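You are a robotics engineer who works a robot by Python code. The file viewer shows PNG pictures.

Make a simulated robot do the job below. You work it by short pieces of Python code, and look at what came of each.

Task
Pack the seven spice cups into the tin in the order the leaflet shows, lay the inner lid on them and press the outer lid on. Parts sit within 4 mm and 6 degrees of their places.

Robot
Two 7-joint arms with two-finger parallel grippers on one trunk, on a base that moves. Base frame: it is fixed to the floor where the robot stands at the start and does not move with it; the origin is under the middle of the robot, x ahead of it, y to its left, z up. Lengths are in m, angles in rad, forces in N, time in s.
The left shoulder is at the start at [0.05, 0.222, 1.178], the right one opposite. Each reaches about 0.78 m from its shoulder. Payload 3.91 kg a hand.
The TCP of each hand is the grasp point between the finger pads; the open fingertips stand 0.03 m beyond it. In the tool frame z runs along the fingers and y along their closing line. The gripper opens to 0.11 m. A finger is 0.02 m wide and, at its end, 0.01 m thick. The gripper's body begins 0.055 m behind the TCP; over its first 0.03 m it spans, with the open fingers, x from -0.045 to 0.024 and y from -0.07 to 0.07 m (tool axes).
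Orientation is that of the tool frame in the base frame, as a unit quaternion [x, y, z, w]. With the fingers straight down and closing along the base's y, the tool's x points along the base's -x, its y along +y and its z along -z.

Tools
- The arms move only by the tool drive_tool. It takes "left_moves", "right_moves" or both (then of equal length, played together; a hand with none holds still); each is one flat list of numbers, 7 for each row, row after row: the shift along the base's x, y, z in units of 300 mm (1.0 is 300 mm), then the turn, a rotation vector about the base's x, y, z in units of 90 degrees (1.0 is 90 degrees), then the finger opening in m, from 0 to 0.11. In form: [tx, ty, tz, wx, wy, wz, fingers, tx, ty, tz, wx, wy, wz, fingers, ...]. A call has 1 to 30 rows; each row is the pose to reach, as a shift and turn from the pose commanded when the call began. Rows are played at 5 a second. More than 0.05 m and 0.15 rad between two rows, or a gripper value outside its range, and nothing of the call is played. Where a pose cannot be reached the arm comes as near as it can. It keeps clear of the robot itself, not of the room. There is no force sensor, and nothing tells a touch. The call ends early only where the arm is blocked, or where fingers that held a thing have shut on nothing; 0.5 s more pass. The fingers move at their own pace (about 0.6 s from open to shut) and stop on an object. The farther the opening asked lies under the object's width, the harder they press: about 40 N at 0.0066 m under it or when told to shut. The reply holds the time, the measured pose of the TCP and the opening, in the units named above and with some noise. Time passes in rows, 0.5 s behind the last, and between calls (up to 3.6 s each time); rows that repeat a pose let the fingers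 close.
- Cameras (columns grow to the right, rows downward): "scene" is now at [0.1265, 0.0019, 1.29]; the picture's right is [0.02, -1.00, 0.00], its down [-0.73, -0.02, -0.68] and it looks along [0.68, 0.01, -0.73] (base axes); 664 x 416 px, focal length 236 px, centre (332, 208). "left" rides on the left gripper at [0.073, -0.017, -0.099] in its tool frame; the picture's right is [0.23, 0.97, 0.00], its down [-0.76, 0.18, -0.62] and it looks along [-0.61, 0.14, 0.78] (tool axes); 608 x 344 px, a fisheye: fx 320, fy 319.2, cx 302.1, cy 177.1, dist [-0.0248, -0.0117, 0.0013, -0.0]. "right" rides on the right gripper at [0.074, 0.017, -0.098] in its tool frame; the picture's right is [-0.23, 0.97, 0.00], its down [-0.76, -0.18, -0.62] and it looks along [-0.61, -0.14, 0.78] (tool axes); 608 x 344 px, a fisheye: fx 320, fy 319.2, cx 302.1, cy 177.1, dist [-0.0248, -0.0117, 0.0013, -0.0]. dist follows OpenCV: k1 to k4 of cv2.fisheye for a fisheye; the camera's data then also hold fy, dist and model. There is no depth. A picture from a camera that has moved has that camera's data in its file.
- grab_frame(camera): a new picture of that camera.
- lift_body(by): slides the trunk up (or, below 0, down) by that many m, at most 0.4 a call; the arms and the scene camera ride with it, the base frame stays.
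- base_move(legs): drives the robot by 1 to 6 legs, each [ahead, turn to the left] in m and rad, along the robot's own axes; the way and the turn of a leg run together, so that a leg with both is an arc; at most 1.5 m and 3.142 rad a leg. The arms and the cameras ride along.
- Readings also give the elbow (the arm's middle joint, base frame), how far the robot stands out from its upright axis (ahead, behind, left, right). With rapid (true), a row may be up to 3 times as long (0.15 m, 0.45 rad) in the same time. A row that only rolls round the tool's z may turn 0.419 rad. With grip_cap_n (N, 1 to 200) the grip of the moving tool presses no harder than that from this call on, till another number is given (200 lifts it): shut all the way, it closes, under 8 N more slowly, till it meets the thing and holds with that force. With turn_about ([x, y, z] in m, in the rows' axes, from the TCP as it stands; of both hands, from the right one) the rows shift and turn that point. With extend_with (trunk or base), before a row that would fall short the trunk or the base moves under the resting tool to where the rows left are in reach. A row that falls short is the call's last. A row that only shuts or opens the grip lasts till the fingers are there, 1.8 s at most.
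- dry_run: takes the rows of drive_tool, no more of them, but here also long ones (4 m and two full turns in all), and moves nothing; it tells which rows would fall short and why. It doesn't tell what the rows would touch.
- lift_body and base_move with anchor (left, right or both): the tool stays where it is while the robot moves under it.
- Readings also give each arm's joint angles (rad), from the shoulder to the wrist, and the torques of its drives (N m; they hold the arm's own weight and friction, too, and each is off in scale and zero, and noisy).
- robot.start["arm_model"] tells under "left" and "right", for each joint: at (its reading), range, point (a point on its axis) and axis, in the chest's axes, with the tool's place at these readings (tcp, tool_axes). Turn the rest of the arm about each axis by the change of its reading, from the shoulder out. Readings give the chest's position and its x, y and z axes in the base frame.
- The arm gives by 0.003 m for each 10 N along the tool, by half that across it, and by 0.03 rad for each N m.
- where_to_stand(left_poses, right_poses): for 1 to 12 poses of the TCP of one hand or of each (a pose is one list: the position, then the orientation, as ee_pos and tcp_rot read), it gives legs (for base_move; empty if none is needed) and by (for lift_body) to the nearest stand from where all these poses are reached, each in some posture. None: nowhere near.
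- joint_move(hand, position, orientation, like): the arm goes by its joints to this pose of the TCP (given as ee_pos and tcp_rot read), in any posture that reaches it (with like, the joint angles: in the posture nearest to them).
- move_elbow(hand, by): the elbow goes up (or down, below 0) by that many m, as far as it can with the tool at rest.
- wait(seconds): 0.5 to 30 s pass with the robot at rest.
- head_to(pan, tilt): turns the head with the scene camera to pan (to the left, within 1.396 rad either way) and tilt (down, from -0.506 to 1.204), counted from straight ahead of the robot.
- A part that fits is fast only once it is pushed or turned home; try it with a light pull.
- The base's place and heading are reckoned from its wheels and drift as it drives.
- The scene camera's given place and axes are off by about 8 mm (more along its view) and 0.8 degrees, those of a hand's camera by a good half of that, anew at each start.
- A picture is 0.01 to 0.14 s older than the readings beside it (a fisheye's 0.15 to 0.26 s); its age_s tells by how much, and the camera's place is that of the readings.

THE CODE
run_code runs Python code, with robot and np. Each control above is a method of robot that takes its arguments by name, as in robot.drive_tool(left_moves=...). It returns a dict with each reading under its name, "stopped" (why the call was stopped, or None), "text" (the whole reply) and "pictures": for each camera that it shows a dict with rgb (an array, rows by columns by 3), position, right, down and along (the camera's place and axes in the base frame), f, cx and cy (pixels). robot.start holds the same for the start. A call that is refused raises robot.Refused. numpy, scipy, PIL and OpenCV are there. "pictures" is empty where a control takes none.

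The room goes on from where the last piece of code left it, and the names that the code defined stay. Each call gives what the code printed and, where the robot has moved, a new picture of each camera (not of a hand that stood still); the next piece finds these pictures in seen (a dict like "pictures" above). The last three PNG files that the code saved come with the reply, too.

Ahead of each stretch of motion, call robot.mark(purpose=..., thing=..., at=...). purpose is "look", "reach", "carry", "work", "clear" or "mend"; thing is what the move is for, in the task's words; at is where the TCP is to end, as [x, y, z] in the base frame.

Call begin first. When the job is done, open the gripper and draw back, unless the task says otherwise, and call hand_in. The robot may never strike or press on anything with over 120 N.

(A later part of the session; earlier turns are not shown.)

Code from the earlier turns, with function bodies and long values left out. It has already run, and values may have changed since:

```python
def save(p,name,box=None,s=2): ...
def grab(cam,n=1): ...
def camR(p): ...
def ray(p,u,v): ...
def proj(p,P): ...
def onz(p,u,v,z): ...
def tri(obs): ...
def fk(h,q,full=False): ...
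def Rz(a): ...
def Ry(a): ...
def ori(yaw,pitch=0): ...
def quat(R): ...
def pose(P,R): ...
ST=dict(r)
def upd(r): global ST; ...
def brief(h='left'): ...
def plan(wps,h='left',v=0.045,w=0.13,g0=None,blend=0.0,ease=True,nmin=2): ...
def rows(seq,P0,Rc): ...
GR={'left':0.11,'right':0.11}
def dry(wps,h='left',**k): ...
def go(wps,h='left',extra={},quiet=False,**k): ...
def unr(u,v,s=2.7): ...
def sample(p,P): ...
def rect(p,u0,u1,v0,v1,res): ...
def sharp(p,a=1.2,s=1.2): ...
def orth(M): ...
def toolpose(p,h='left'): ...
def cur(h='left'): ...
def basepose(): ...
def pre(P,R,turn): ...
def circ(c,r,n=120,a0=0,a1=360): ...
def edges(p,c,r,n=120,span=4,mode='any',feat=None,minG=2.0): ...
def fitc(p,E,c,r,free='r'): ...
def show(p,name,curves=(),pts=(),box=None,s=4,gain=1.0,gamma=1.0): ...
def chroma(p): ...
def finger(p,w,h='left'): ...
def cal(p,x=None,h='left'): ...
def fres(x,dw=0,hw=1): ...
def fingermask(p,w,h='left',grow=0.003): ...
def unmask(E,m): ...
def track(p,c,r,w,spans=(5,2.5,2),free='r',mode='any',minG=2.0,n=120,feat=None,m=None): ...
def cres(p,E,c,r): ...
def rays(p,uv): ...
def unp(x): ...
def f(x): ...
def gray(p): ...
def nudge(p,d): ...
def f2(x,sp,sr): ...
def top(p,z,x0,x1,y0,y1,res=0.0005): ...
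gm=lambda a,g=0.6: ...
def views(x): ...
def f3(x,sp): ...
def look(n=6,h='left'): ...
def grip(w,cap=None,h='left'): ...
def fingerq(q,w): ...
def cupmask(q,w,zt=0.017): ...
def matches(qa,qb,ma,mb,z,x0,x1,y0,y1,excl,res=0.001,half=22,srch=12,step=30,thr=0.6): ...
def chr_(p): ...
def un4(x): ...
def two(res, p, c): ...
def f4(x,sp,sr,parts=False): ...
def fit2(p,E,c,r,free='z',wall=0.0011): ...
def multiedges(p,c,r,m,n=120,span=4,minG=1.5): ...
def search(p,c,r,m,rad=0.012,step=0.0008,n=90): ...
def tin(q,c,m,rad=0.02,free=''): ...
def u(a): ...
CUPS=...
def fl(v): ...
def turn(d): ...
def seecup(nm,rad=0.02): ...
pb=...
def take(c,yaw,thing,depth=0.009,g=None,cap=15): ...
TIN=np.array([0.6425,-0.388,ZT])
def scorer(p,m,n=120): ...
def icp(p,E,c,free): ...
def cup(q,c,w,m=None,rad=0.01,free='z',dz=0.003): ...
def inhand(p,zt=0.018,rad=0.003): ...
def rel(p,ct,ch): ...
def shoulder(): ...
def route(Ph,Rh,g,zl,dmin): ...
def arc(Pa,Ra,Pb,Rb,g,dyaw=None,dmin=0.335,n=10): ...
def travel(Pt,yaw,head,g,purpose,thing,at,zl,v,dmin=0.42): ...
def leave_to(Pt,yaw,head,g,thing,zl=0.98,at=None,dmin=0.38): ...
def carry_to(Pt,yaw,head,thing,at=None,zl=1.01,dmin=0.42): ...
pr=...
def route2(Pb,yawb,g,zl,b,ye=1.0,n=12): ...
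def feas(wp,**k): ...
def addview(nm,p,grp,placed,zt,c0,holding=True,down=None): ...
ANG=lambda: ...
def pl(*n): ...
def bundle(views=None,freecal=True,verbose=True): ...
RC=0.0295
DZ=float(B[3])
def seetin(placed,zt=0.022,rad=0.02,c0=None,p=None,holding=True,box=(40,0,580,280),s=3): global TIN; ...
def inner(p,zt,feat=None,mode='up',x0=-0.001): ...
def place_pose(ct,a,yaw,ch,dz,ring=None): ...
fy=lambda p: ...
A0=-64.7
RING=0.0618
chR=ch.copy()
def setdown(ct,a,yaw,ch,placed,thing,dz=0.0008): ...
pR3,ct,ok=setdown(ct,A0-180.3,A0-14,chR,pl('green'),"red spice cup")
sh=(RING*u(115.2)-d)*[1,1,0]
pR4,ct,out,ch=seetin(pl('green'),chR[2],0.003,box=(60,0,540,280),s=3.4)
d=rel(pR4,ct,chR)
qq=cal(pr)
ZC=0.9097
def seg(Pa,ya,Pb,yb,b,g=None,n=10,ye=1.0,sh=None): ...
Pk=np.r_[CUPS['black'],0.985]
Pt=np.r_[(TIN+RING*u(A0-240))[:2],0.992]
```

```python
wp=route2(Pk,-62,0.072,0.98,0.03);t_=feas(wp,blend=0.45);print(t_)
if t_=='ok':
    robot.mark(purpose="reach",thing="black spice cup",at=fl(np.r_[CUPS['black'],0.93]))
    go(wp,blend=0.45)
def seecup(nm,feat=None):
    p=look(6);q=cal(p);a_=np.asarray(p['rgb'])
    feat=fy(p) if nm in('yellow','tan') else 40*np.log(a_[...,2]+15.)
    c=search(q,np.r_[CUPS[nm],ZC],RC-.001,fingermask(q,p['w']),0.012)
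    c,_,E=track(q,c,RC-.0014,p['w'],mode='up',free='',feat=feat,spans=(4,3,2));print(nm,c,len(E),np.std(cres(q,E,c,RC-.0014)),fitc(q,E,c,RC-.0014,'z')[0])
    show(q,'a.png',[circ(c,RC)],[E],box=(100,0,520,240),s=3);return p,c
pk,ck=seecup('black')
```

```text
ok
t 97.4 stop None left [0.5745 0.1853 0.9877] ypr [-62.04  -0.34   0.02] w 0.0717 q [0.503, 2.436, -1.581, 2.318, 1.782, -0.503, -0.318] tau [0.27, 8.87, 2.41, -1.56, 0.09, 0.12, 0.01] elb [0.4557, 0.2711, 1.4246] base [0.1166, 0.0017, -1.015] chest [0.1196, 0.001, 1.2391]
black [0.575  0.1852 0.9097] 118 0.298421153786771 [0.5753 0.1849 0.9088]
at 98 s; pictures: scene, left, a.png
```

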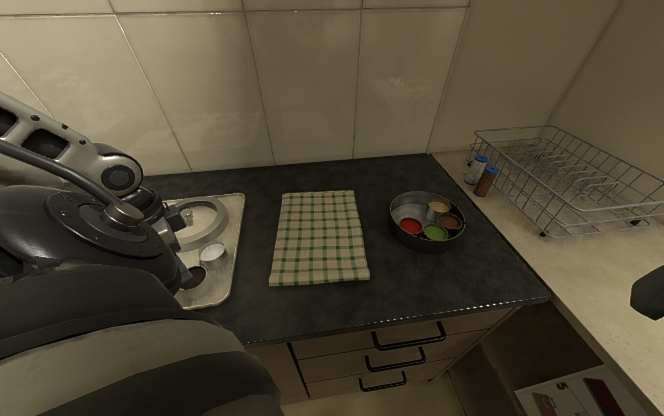

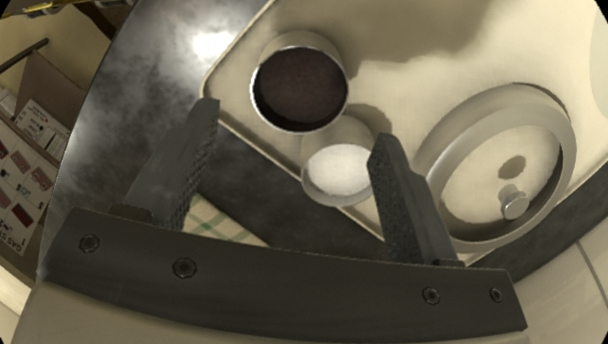

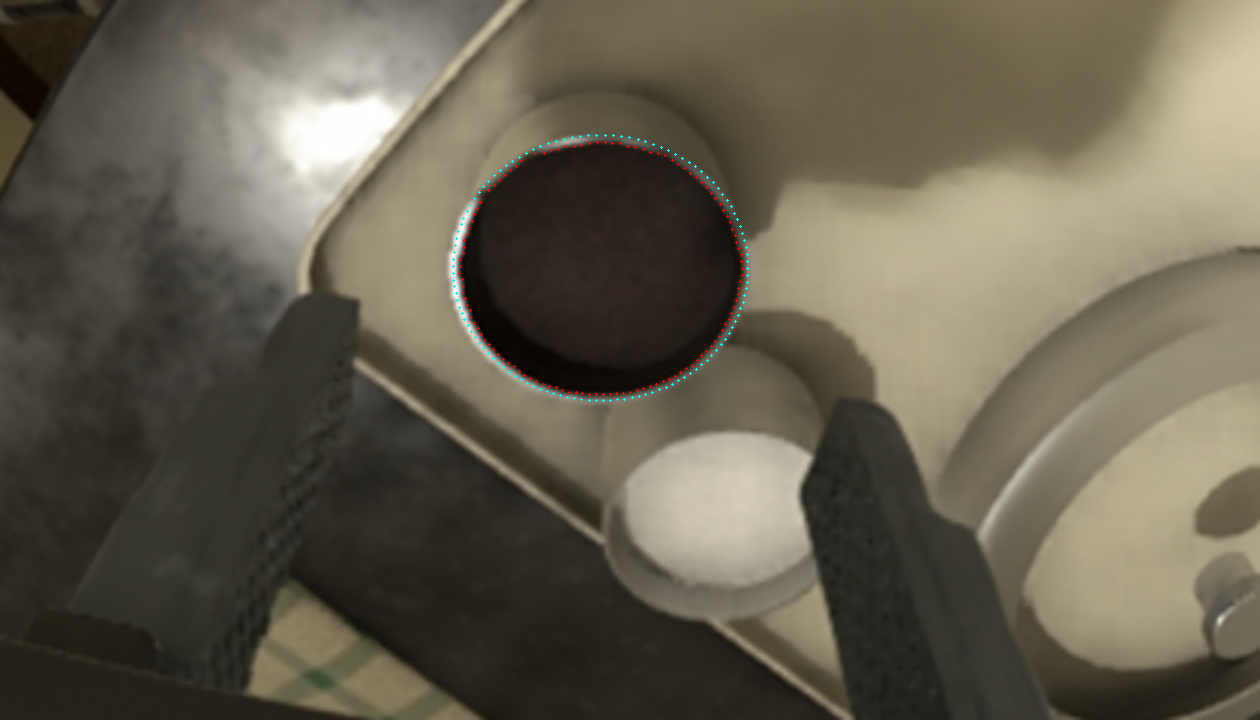

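```python
def take(c,yaw,thing,depth=0.009,g=None,cap=15,feat=None):
    T=np.r_[c[:2],ZC+0.03-depth]
    robot.mark(purpose="reach",thing=thing,at=fl(T))
    r=go([(T+[0,0,0.025],ori(yaw),g),(T,None,None)],v=0.02,blend=0.4)
    if r['stopped']: return None
    p=look(6);ch,n_,e=inner(p,0.031-depth,feat=feat(p) if feat else None);print('before',ch,n_,e)
    q=cal(p);P,R=q['tool'];show(q,'b.png',[circ(P+R@ch,RC)],[],box=(160,30,440,230),s=3);globals()['ptake']=p
    if abs(ch[0])>0.003 or abs(ch[1])>0.003 or abs(0.03-ch[2]-depth)>0.0025: print('OFF');return None
    grip(0.0,cap);return ch
chK=take(ck,-62,"black spice cup",depth=0.009)
if chK is not None:
    for b in(0.05,0.08,0.12):
        wp=route2(Pt,A0-74,None,0.997,b)
        a_,b_=feas(wp+[(Pt-[0,0,0.063],None,None)],blend=0.45,v=0.04),feas(wp+[([0.52,-0.42,0.99],None,None)],blend=0.45,v=0.04);print(b,a_,b_)
        if a_=='ok'==b_:
            robot.mark(purpose="carry",thing="black spice cup",at=fl([Pt[0],Pt[1],0.93]))
            go(wp,blend=0.45,v=0.04)
            pK,ct,out,ch=seetin(pl('tan','brown','green','red'),0.0215,0.008,box=(140,10,460,260),s=5);break
```

```text
t 99.2 stop None left [0.5741 0.1861 0.9278] ypr [-62.06   0.07  -0.4 ] w 0.0717 q [0.419, 2.22, -1.644, 2.238, 1.497, -0.363, -0.035] tau [0.39, 9.88, 2.46, -0.96, 0.02, -0.04, 0.01] elb [0.5104, 0.2639, 1.3862] base [0.1166, 0.0017, -1.015] chest [0.1197, 0.001, 1.2391]
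before [-0.     -0.0004  0.0193] 109 0.31
t 101.4 stop None left [0.5742 0.1861 0.9283] ypr [-62.09   0.1   -0.35] w 0.0585 q [0.419, 2.222, -1.644, 2.238, 1.497, -0.365, -0.035] tau [0.79, 9.48, 2.1, -1.23, 0.1, 0.03, -0.03] elb [0.511, 0.2633, 1.3885] base [0.1166, 0.0017, -1.015] chest [0.1196, 0.001, 1.2391]
0.05 ok ok
t 105.3 stop None left [ 0.6791 -0.3373  0.9911] ypr [-138.64    0.23    0.47] w 0.0585 q [1.15, 0.497, -0.824, 0.949, 0.946, -1.745, -1.152] tau [16.07, 2.17, 4.28, 2.75, 0.12, 0.16, 0.02] elb [0.5756, -0.0659, 1.1412] base [0.1166, 0.0017, -1.015] chest [0.1198, 0.0011, 1.2387]
tin [ 0.6441 -0.388   0.9144] 90 0.15
tan r 62.7 a -62.4 (off 2.3) 47 0.18
brown r 60.4 a -123.3 (off 1.4) 62 0.35
green r 59.7 a 173.2 (off -2.1) 53 0.41
red r 60.9 a 115.2 (off -0.1) 12 0.09
held [-0.0004 -0.0003  0.0202] 100 0.3 r 61.5 a 55.6 dz 56.4
at 106 s; pictures: scene, left, b.png, a.png
```

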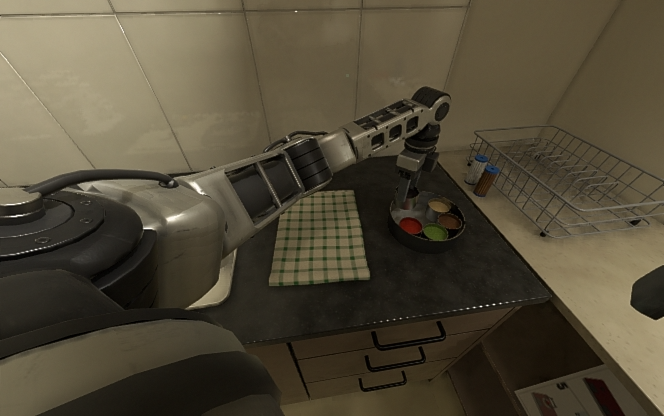

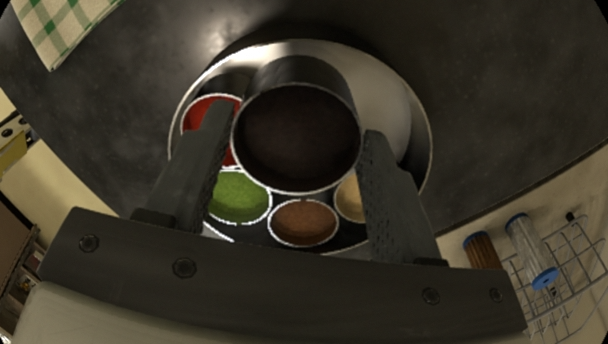

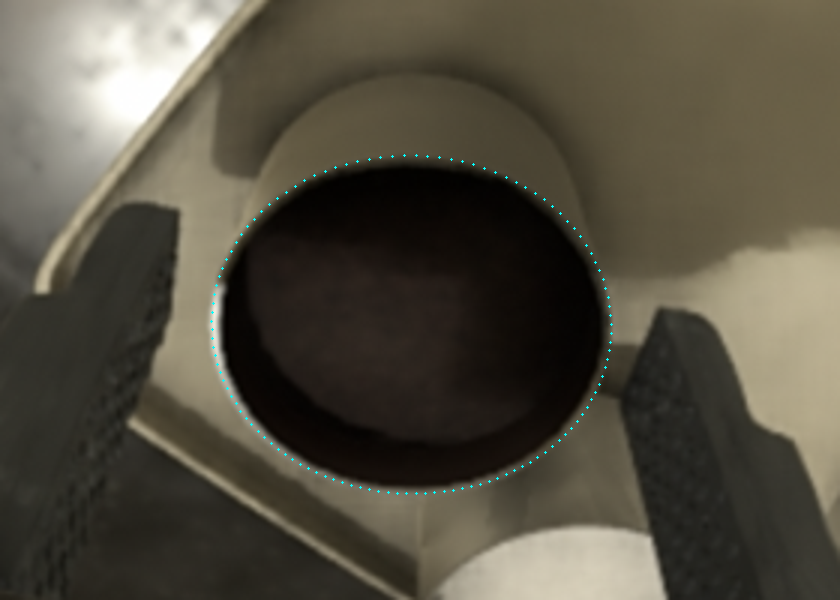

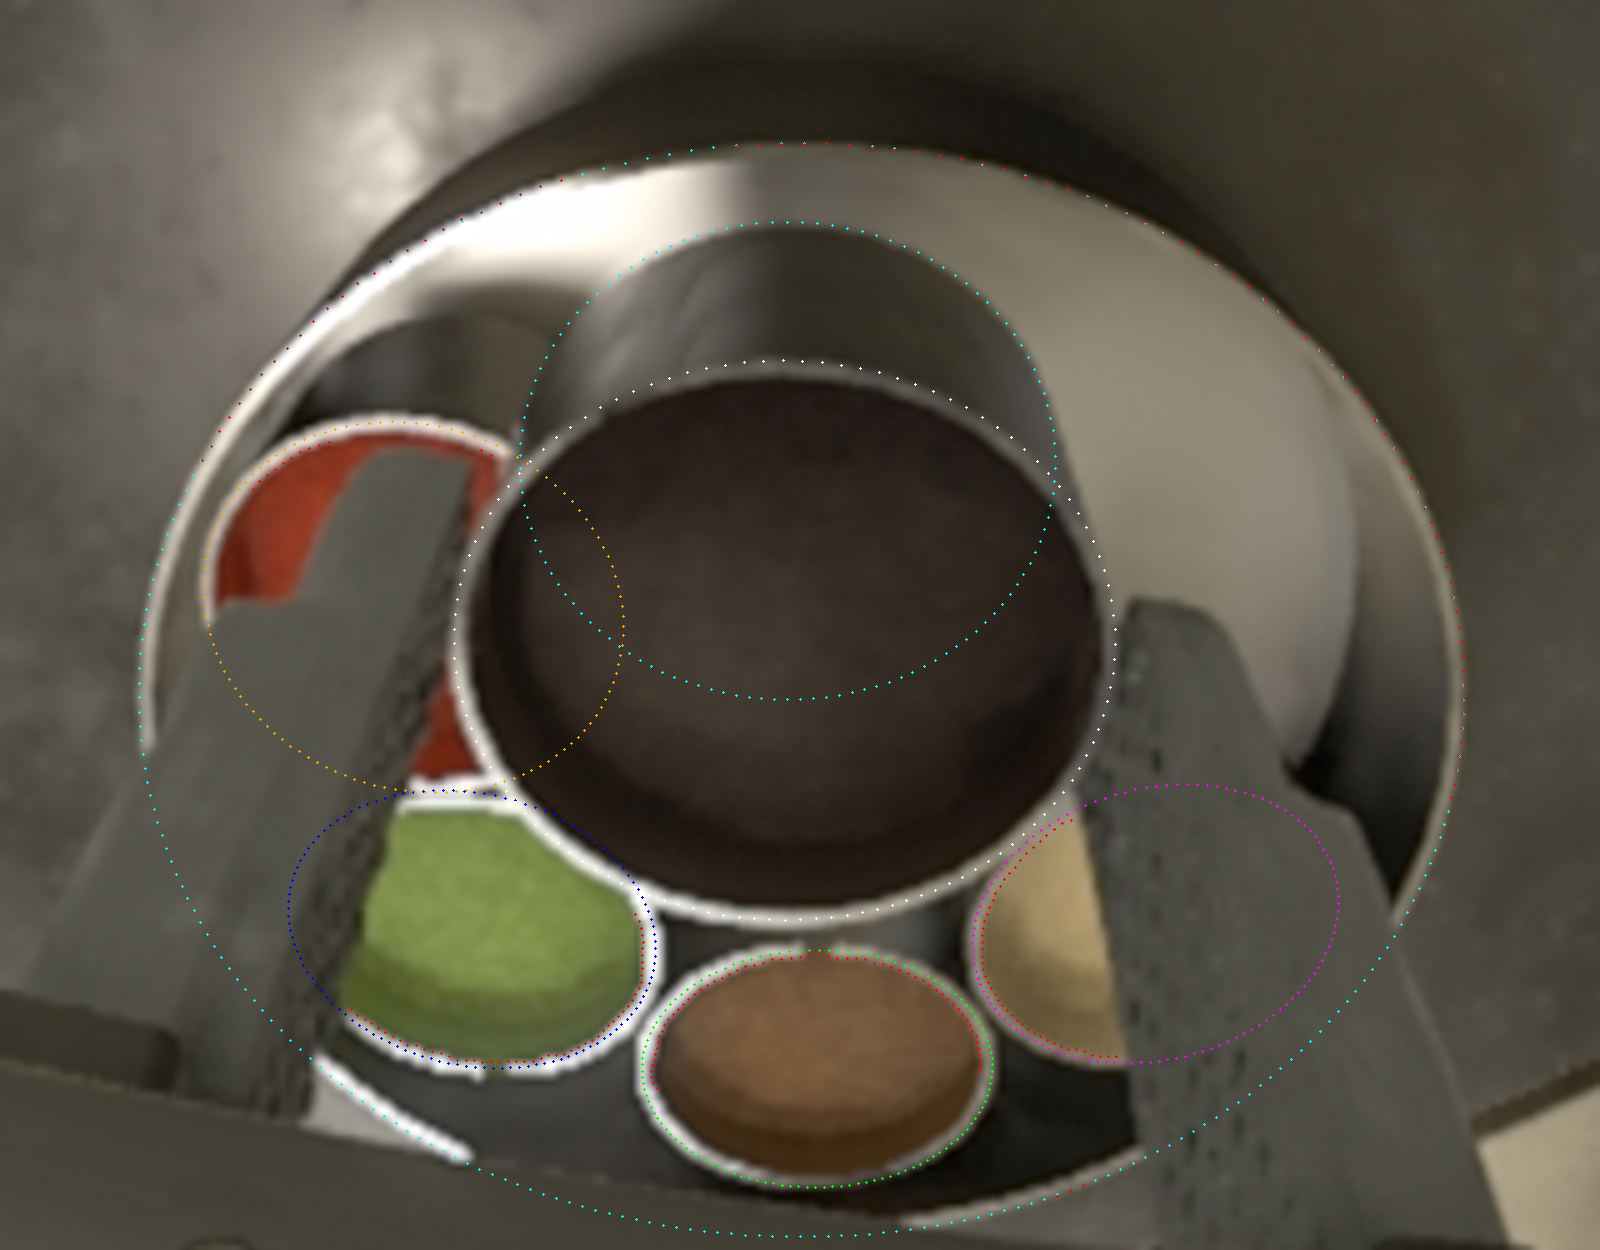

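```python
A0=-64.3;chK=np.array([0.0,-0.0004,0.0196])
pK3,ct,ok=setdown(ct,55.7,A0-74,chK,pl('red'),"black spice cup")
if ok:
    robot.mark(purpose="clear",thing="black spice cup",at=fl(cur()[0]+[0,0,0.05]));grip(0.0635)
```

```text
t 107.8 stop None left [ 0.6796 -0.3383  0.9272] ypr [-138.67   -0.15    0.04] w 0.0585 q [1.075, 0.452, -0.838, 0.836, 0.918, -1.604, -1.199] tau [16.75, 1.52, 3.92, 2.76, 0.07, 0.04, -0.01] elb [0.5666, -0.0723, 1.1203] base [0.1166, 0.0017, -1.015] chest [0.1197, 0.0009, 1.2387]
tin [ 0.6444 -0.3886  0.9142] 81 0.16
red r 61.6 a 115.0 (off -0.7) 42 0.28
held [-0.0003 -0.0004  0.0199] 101 0.19 r 60.9 a 55.4 dz -6.7
t 108.3 stop None left [ 0.6795 -0.3385  0.9274] ypr [-138.67   -0.18    0.06] w 0.0585 q [1.075, 0.452, -0.838, 0.836, 0.918, -1.604, -1.199] tau [16.4, 1.85, 4.06, 2.66, 0.08, 0.08, -0.05] elb [0.5666, -0.0723, 1.1203] base [0.1166, 0.0017, -1.015] chest [0.1197, 0.0009, 1.2387]
held r 61.2 a 55.4 dz -6.4 [ 0.0348  0.0504 -0.0064]
err 0.000662009953584746
t 109.4 stop None left [ 0.678  -0.3379  0.9271] ypr [-138.41    0.09   -0.08] w 0.0637 q [1.077, 0.45, -0.84, 0.836, 0.916, -1.609, -1.196] tau [15.65, 2.35, 3.72, 2.42, 0.1, 0.05, -0.03] elb [0.5665, -0.0724, 1.1212] base [0.1166, 0.0017, -1.015] chest [0.1196, 0.001, 1.2387]
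at 109 s; pictures: scene, left, a.png
```

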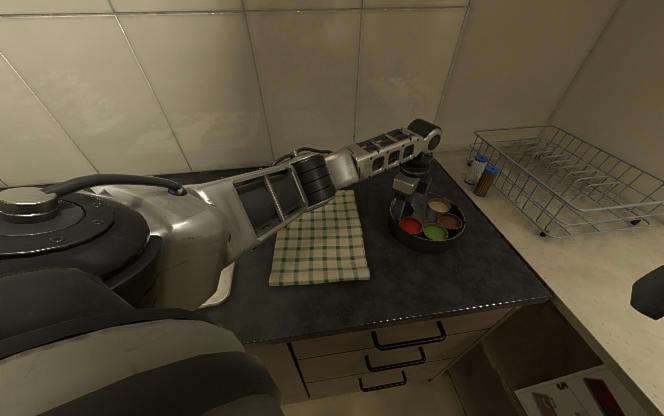

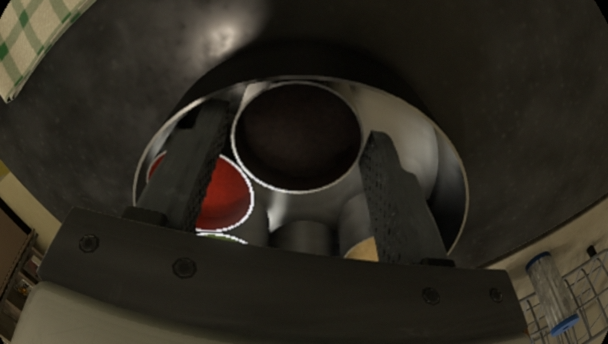

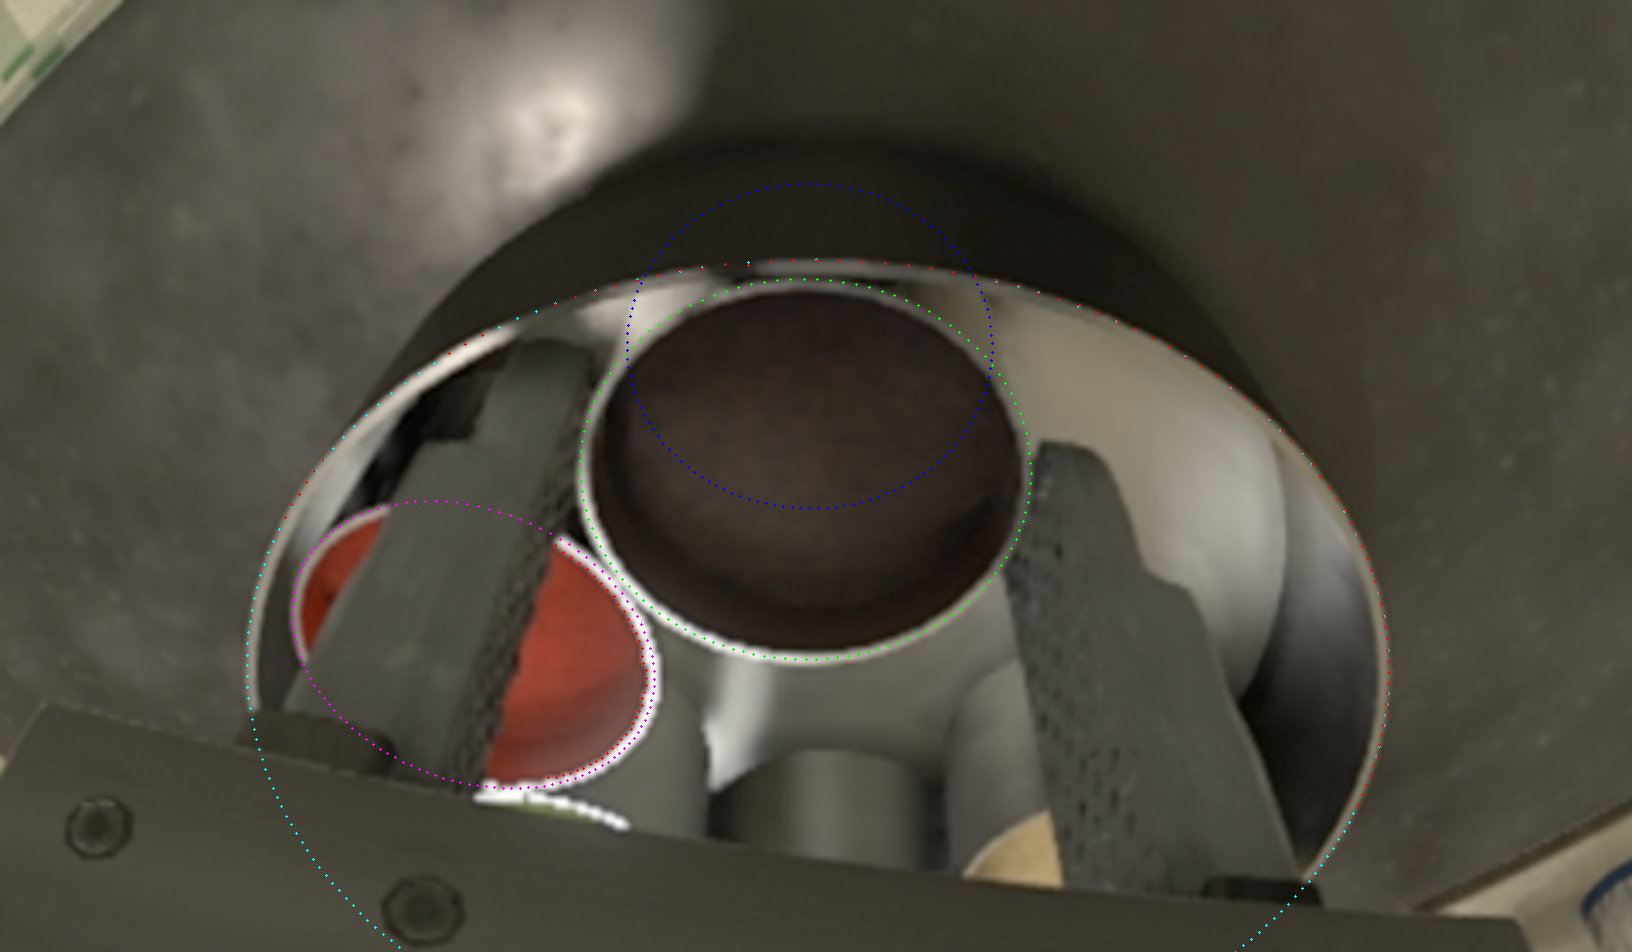

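```python
Py=np.r_[CUPS['yellow'],0.985];Pt=np.r_[(TIN+RING*u(-4.1))[:2],0.992];Pp,_=pre(Pt,ori(0),-18);print(Pp)
done=False
for b1 in(0.04,0.08,0.12):
    w1=route2(Py,5,0.072,0.98,b1)
    w2=w1+[(Py-[0,0,.05],None,None),(Py+[0,0,.02],None,None)]+seg(Py+[0,0,.02],5,Pp,14,0.04)
    a_,b_=feas(w1,blend=0.45),feas(w2+[([0.55,-0.40,0.99],None,None)],v=0.085,w=0.3);print(b1,a_,b_)
    if a_=='ok'==b_:
        robot.mark(purpose="reach",thing="yellow spice cup",at=fl(np.r_[CUPS['yellow'],0.934]))
        go(w1,blend=0.45);py,cy=seecup('yellow');break
```

```text
[ 0.7991 -0.1925  0.992 ]
0.04 ok ok
t 114.4 stop None left [0.6556 0.483  0.987 ] ypr [ 4.95 -0.39 -0.33] w 0.072 q [1.065, 2.286, -2.124, 1.087, 2.438, -1.004, -0.466] tau [-5.18, 6.44, 3.31, -4.34, 0.04, 0.15, 0.01] elb [0.4473, 0.3415, 1.316] base [0.1166, 0.0017, -1.015] chest [0.1197, 0.0009, 1.2389]
yellow [0.6523 0.482  0.9097] 71 0.2969328695410948 [0.6535 0.4825 0.9074]
at 115 s; pictures: scene, left, a.png
```

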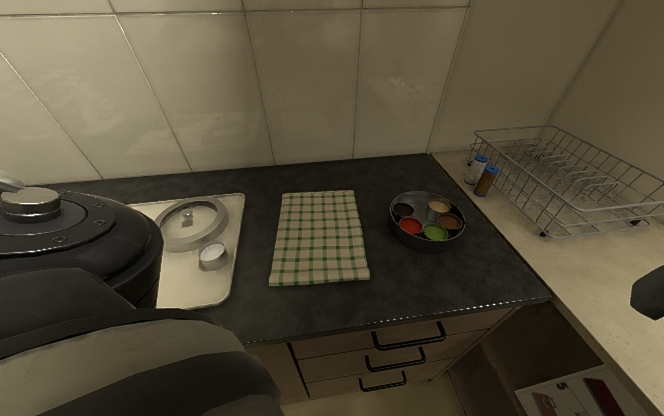

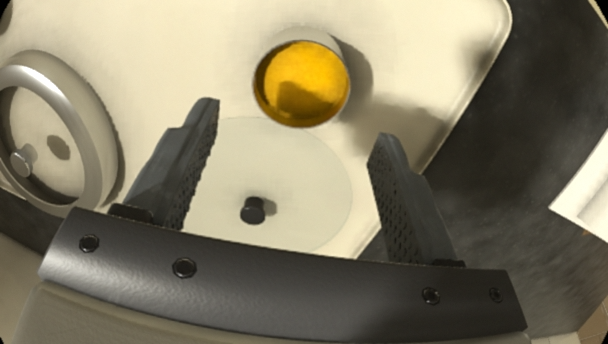

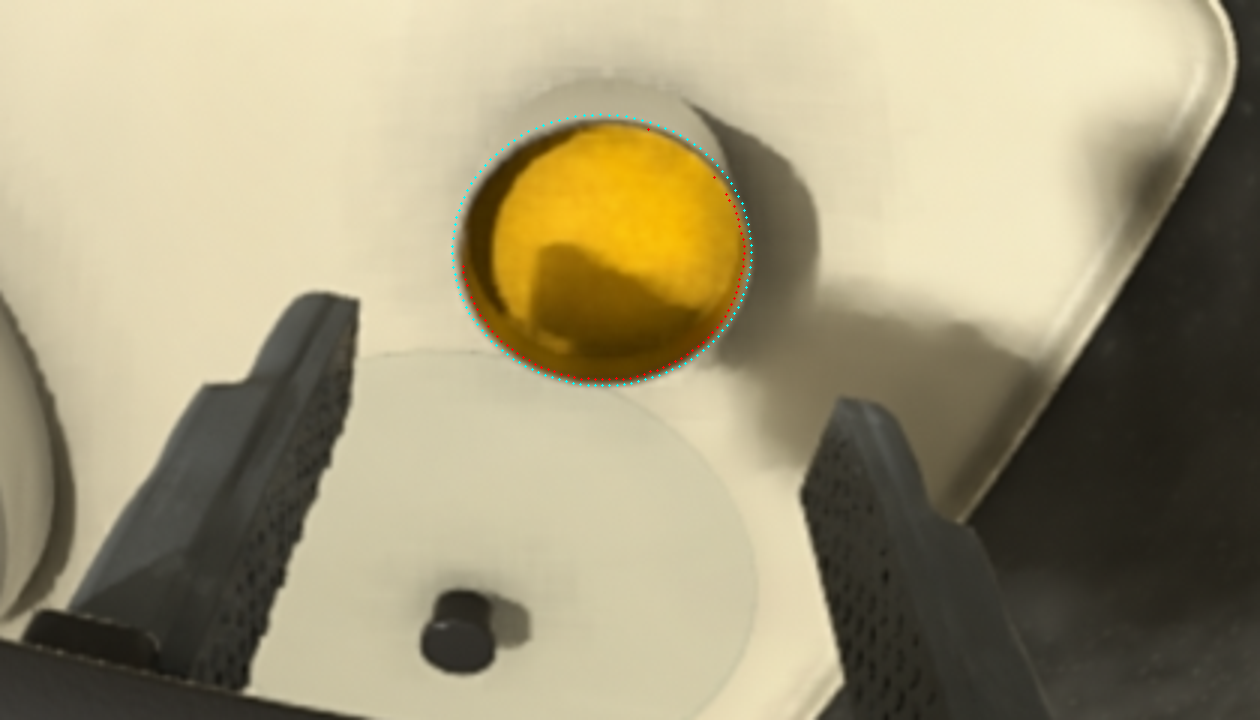

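```python
T=np.r_[0.6531,0.4822,ZC+0.03-0.006]
robot.mark(purpose="reach",thing="yellow spice cup",at=fl(T))
go([(T+[0,0,0.025],ori(5),None),(T,None,None)],v=0.018,blend=0.4)
py2=look(8);a_=inner(py2,0.0245,feat=fy(py2));b_=inhand(py2,0.0245);print(a_,b_[0],b_[2],inner(py2,.0245))
q=cal(py2);P,R=q['tool'];show(q,'a.png',[circ(P+R@a_[0],RC),circ(P+R@b_[0],RC)],[],box=(180,40,420,220),s=6)
```

```text
t 116.4 stop None left [0.6532 0.4812 0.9317] ypr [ 4.99  0.11 -0.07] w 0.072 q [1.257, 2.243, -2.255, 1.038, 2.34, -0.953, -0.435] tau [-5.06, 4.47, 3.27, -4.08, 0.09, 0.13, 0.04] elb [0.453, 0.3504, 1.2763] base [0.1166, 0.0017, -1.015] chest [0.1198, 0.0009, 1.2371]
(array([-0.0005,  0.0016,  0.0254]), 113, 0.25) [-0.0026  0.0019  0.0284] 0.3552906920968103 (array([-0.0005,  0.0014,  0.025 ]), 116, 0.31)
at 117 s; pictures: scene, left, a.png
```

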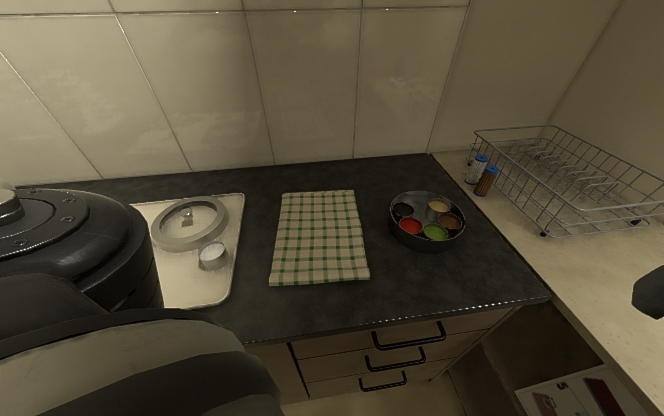

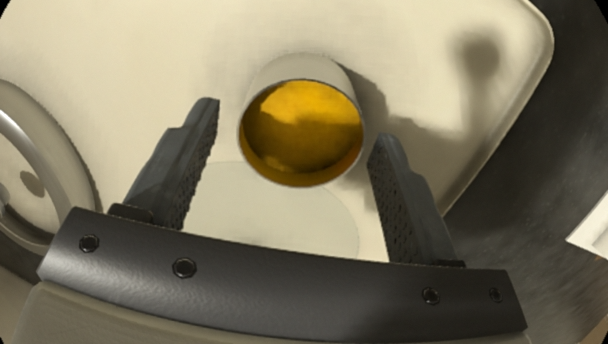

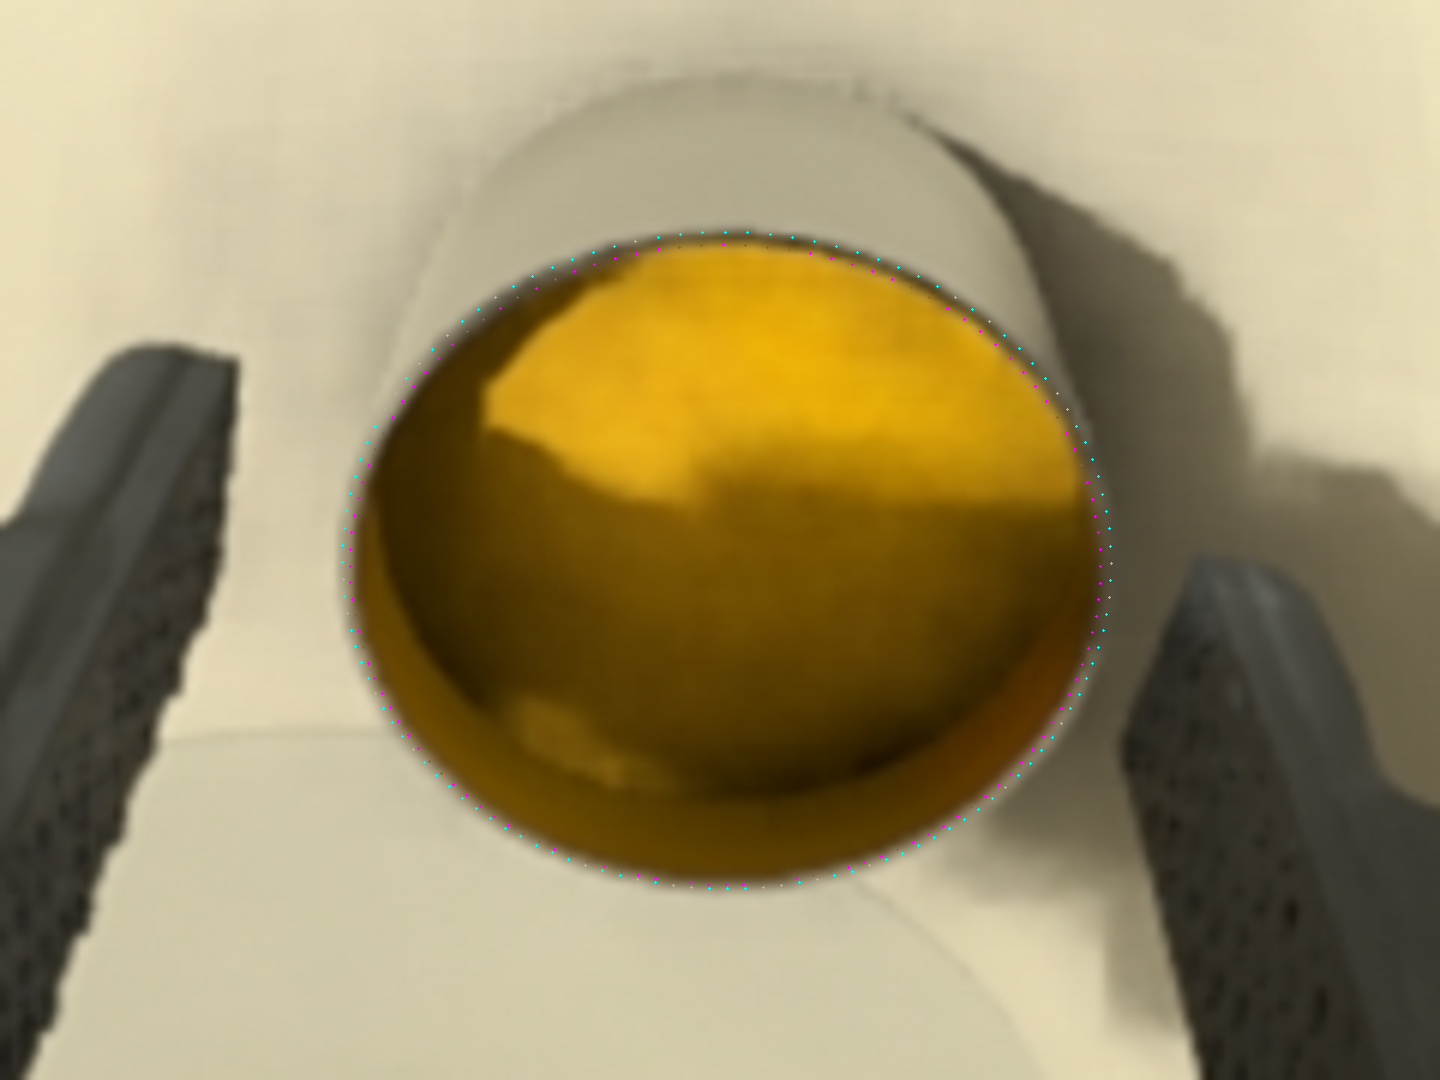

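```python
sh=R@np.array([0,0.002,0.0012])
upd(robot.drive_tool(left_moves=fl(list(sh/0.3)+[0,0,0,0.066]+list(sh/0.3)+[0,0,0,0.0]),grip_cap_n=15));GR['left']=0.0;brief()
py3=look(6);chY,n_,e=inner(py3,0.024,feat=fy(py3));print(chY,n_,e,py3['w'])
if 0.0555<py3['w']<0.06 and chY[2]<0.0252:
    Pp,_=pre(Pt+[0,0,0.004],ori(0),-18);wp=route2(Pp,13.9,None,1.012,0.04)
    a_,b_=feas(wp,blend=0.45,v=0.038),feas(wp+[([0.55,-0.40,0.99],None,None)],v=0.05);print(a_,b_)
    if a_=='ok'==b_:
        robot.mark(purpose="carry",thing="yellow spice cup",at=fl([Pt[0],Pt[1],0.938]))
        r=go(wp,blend=0.45,v=0.038)
        if not r['stopped'] and ST['left_grip_width']>0.05:
            turn(-18)
            pY,ct,out,ch=seetin(pl('tan','black'),0.024,0.012,box=(100,0,540,240),s=3.7);print(inner(pY,0.024,feat=fy(pY)))
```

```text
t 118.7 stop None left [0.6536 0.4828 0.932 ] ypr [ 4.93  0.03 -0.08] w 0.0581 q [1.271, 2.243, -2.264, 1.026, 2.339, -0.956, -0.443] tau [-4.84, 4.35, 3.39, -4.01, 0.1, 0.03, -0.04] elb [0.4494, 0.3478, 1.2752] base [0.1166, 0.0017, -1.015] chest [0.1198, 0.0009, 1.2371]
[-0.001  -0.0004  0.0238] 97 0.27 0.0581
ok ok
t 124.2 stop None left [ 0.7986 -0.1917  0.9957] ypr [14.02  0.17  0.3 ] w 0.0581 q [1.019, 0.796, -0.574, 0.951, 0.918, -1.782, 1.15] tau [13.74, 5.79, 4.61, 2.75, 0.14, 0.14, -0.08] elb [0.6124, 0.0188, 1.1402] base [0.1166, 0.0017, -1.015] chest [0.1203, 0.0003, 1.2379]
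t 126.0 stop None left [ 0.7047 -0.3947  0.9958] ypr [-4.12  0.32  0.29] w 0.0581 q [1.019, 0.794, -0.571, 0.944, 0.918, -1.78, 1.147] tau [13.69, 5.65, 4.3, 3.08, 0.14, 0.03, 0.04] elb [0.591, -0.1338, 1.1371] base [0.1221, 0.0058, -1.332] chest [0.1202, 0.0002, 1.2378]
tin [ 0.6435 -0.3895  0.9142] 72 0.1
tan r 63.1 a -63.0 (off 1.3) 74 0.29
black r 60.3 a 55.4 (off -0.3) 120 0.16
held [-0.0007 -0.0005  0.0235] 95 0.26 r 62.0 a -5.2 dz 57.9
(array([-0.0007, -0.0004,  0.0234]), 99, 0.25)
at 126 s; pictures: scene, right, left, a.png
```

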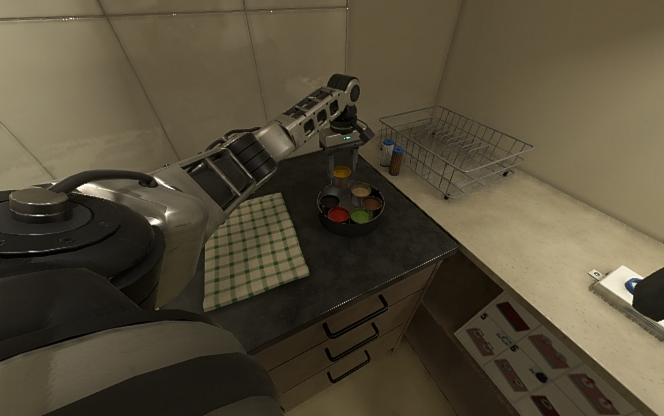

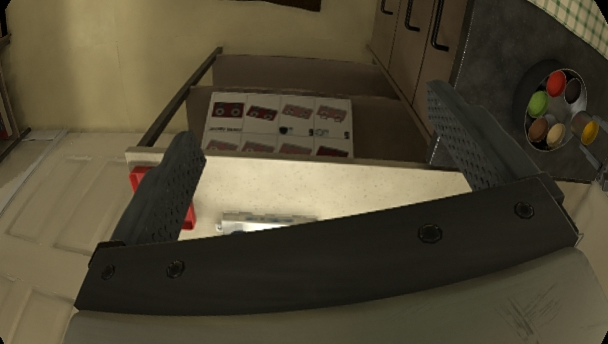

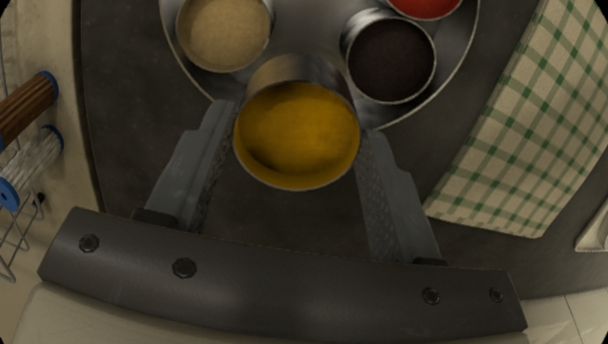

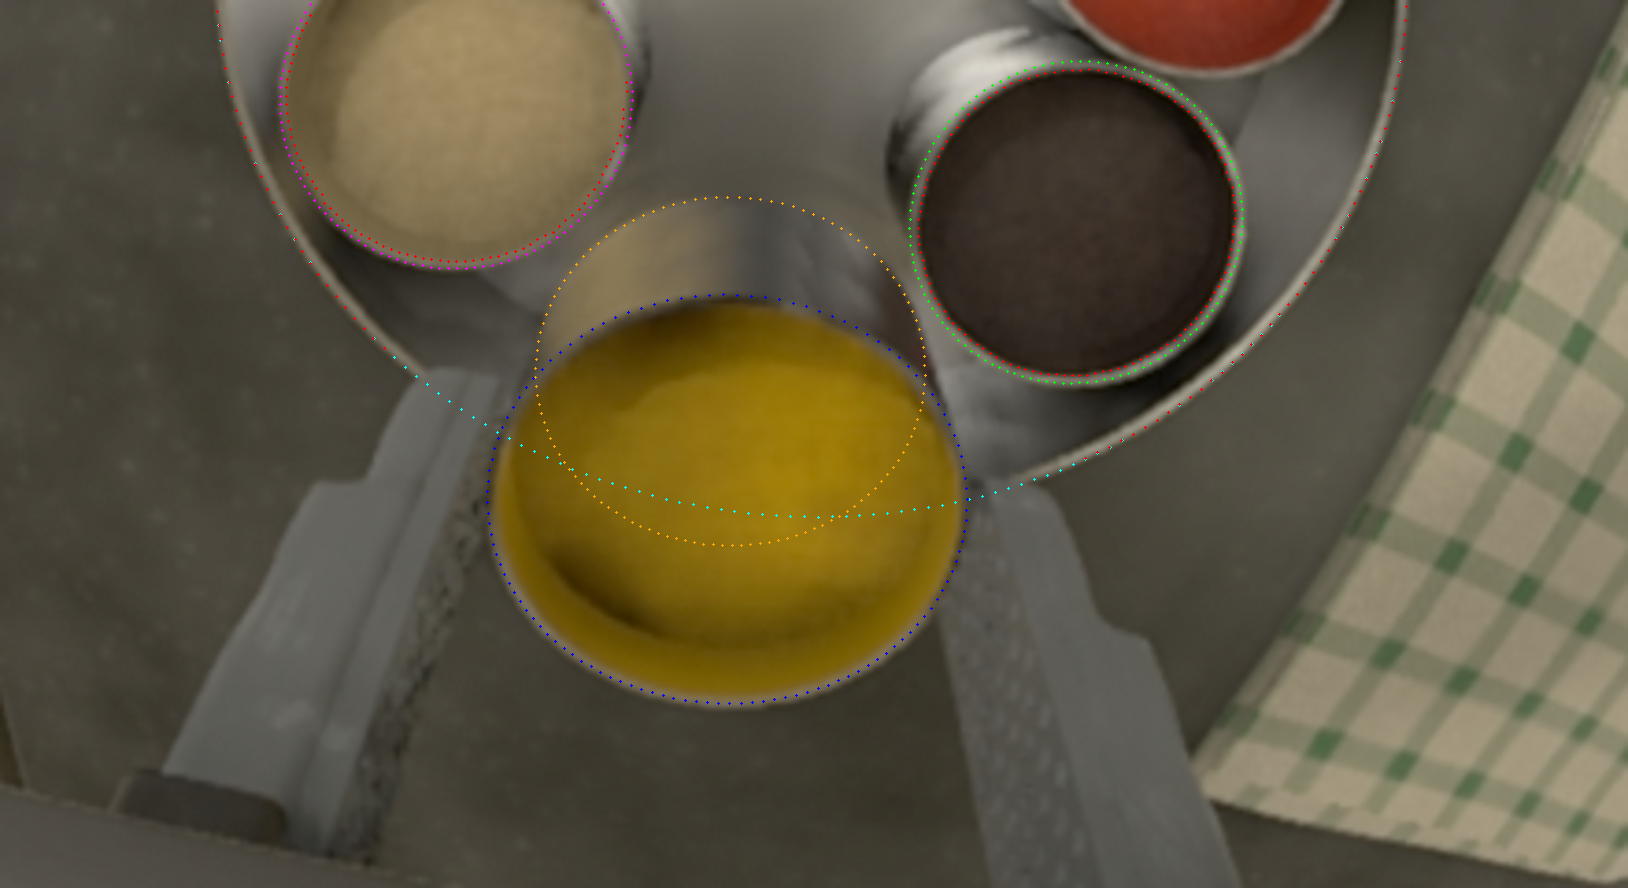

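```python
chY=np.array([-0.0007,-0.00045,0.0235])
def gaps(p,out,ch):
    P,R=toolpose(p);c=P+R@ch;print({k:round(float(np.linalg.norm((c-v[2])[:2])-2*RC)*1e3,1) for k,v in out.items()})
T,Rp=place_pose(ct,-4.5,-4.3,chY,0.0475)
robot.mark(purpose="carry",thing="yellow spice cup",at=fl(T-[0,0,0.04]))
go([(T+[0,0,0.008],Rp,None),(T,None,None)],v=0.01)
pY2,ct,out,ch=seetin(pl('tan','black'),0.0235,0.003,box=(100,0,540,240),s=3.7);gaps(pY2,out,chY);d=rel(pY2,ct,chY)
if np.linalg.norm((d-RING*u(-4.5))[:2])<0.0015:
    T,Rp=place_pose(ct,-4.5,-4.3,chY,0.0075)
    go([(T+[0,0,0.034],Rp,None),(T,None,None)],v=0.009)
    pY3,ct,out,ch=seetin(pl('tan','black'),0.0235,0.003,box=(60,0,580,260),s=3.1);gaps(pY3,out,chY);d=rel(pY3,ct,chY);brief()
```

```text
t 127.9 stop None left [ 0.7041 -0.3941  0.9782] ypr [-4.18  0.14  0.07] w 0.0581 q [0.984, 0.791, -0.569, 0.942, 0.913, -1.742, 1.148] tau [14.39, 5.63, 4.14, 2.82, 0.09, -0.01, -0.04] elb [0.5903, -0.132, 1.1307] base [0.1221, 0.0058, -1.332] chest [0.1202, 0.0002, 1.2378]
tin [ 0.643  -0.3894  0.9142] 74 0.12
tan r 63.1 a -62.9 (off 1.4) 79 0.34
black r 60.5 a 55.3 (off -0.4) 120 0.19
held [-0.0006 -0.0006  0.0234] 92 0.22 r 62.1 a -4.8 dz 40.4
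{'tan': 1.9, 'black': 2.4}
held r 62.2 a -4.7 dz 40.2 [ 0.062  -0.0051  0.0402]
t 130.1 stop None left [ 0.7043 -0.3942  0.938 ] ypr [-4.71 -0.34 -0.02] w 0.0581 q [0.922, 0.766, -0.569, 0.904, 0.899, -1.648, 1.127] tau [13.97, 5.27, 3.98, 2.66, 0.02, 0.13, -0.02] elb [0.5845, -0.1294, 1.1165] base [0.1221, 0.0058, -1.332] chest [0.1202, 0.0002, 1.2378]
tin [ 0.6439 -0.3897  0.9141] 100 0.12
tan r 63.2 a -63.4 (off 0.9) 49 0.4
black r 60.5 a 55.2 (off -0.5) 104 0.19
held [-0.0005 -0.0006  0.0229] 86 0.25 r 61.2 a -4.9 dz 0.6
{'tan': 2.1, 'black': 1.9}
held r 61.4 a -4.7 dz 0.0 [ 0.0612 -0.005   0.    ]
t 130.6 stop None left [ 0.7043 -0.3942  0.9376] ypr [-4.7  -0.34 -0.02] w 0.0581 q [0.922, 0.766, -0.569, 0.902, 0.899, -1.646, 1.126] tau [14.05, 5.45, 4.17, 2.78, 0.11, 0.08, 0.0] elb [0.5845, -0.1294, 1.1165] base [0.1221, 0.0058, -1.332] chest [0.1202, 0.0002, 1.2378]
at 131 s; pictures: scene, left, a.png
```

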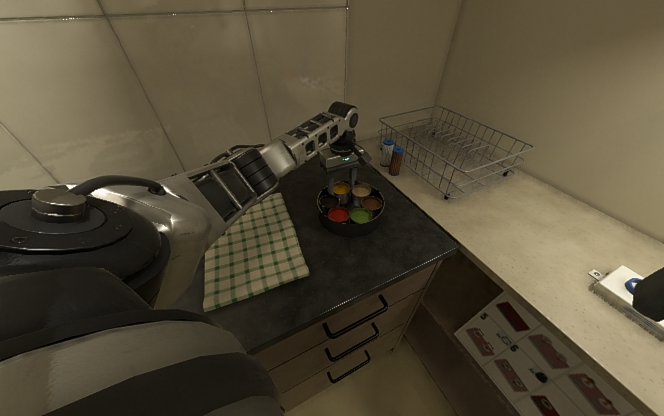

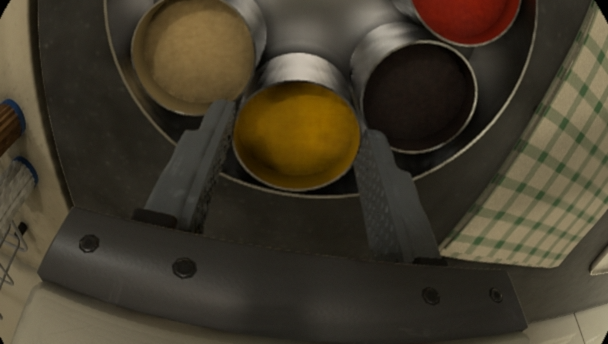

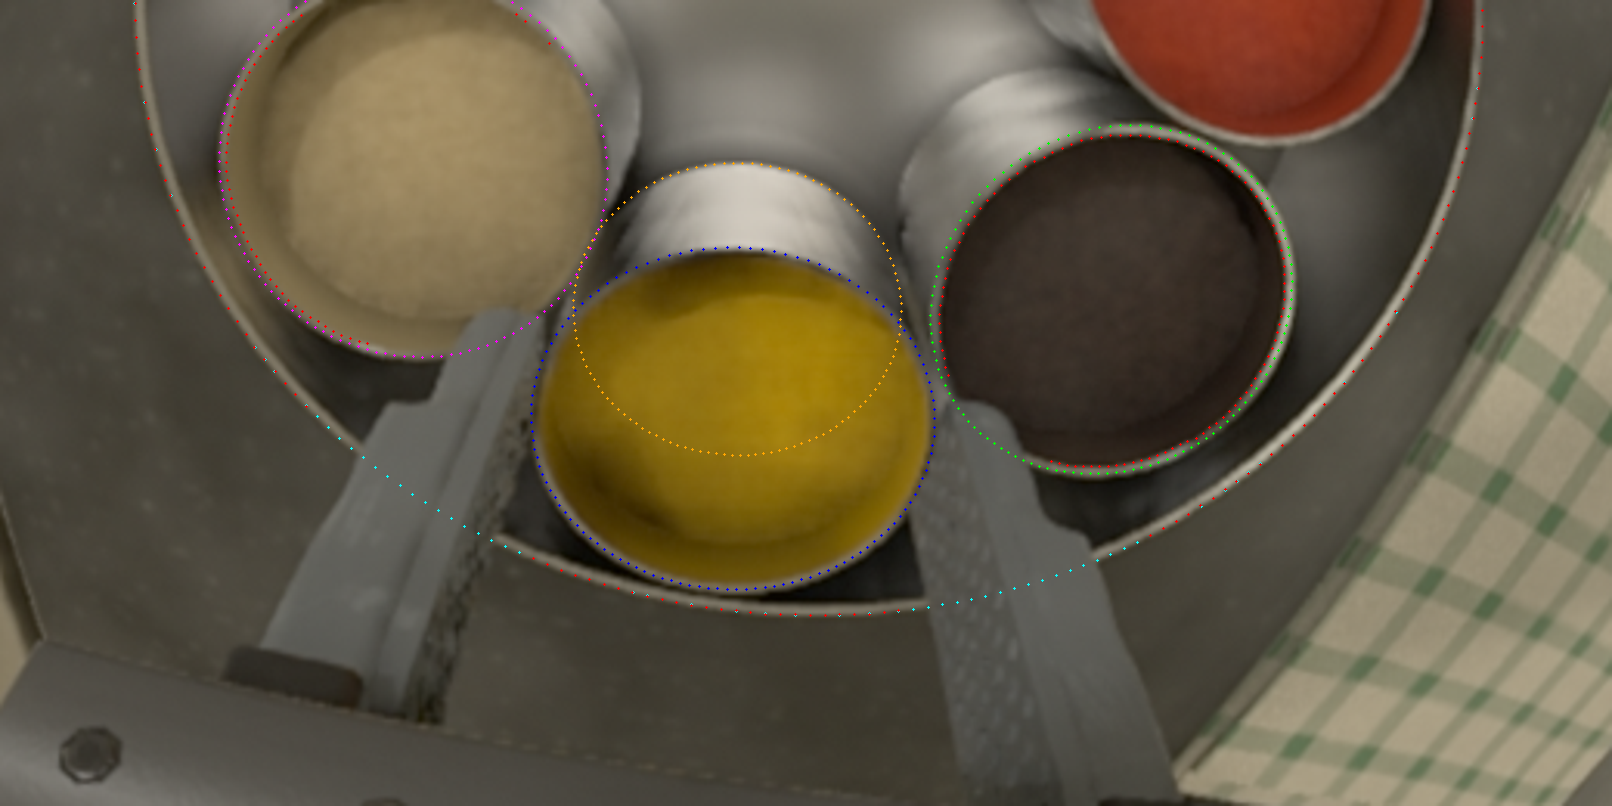

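```python
robot.mark(purpose="clear",thing="yellow spice cup",at=fl(cur()[0]+[0,0,0.05]));grip(0.063)
pY4,ct,out,ch=seetin(pl('tan','black','yellow'),0.03,0.003,holding=False,box=(60,0,580,260),s=3.1);brief()
print(inner(pY4,0.03,feat=fy(pY4)))
```

```text
t 131.2 stop None left [ 0.7044 -0.3943  0.9376] ypr [-4.7  -0.33 -0.02] w 0.0628 q [0.922, 0.766, -0.569, 0.901, 0.899, -1.646, 1.126] tau [13.93, 5.54, 4.1, 2.82, 0.11, 0.09, -0.03] elb [0.5845, -0.1294, 1.1165] base [0.1221, 0.0058, -1.332] chest [0.1201, 0.0002, 1.2379]
tin [ 0.6439 -0.3897  0.9142] 100 0.13
tan r 63.2 a -63.4 (off 0.9) 46 0.37
black r 60.5 a 55.2 (off -0.5) 104 0.19
yellow r 61.4 a -4.8 (off -0.5) 117 0.23
t 131.7 stop None left [ 0.7043 -0.3943  0.9376] ypr [-4.7  -0.34 -0.03] w 0.0628 q [0.922, 0.766, -0.569, 0.901, 0.899, -1.646, 1.126] tau [13.63, 5.86, 3.83, 2.41, 0.09, 0.08, -0.01] elb [0.5845, -0.1294, 1.1165] base [0.1221, 0.0058, -1.332] chest [0.1201, 0.0002, 1.2378]
(array([-0.0008, -0.0005,  0.0308]), 117, 0.23)
at 132 s; pictures: scene, left, a.png
```

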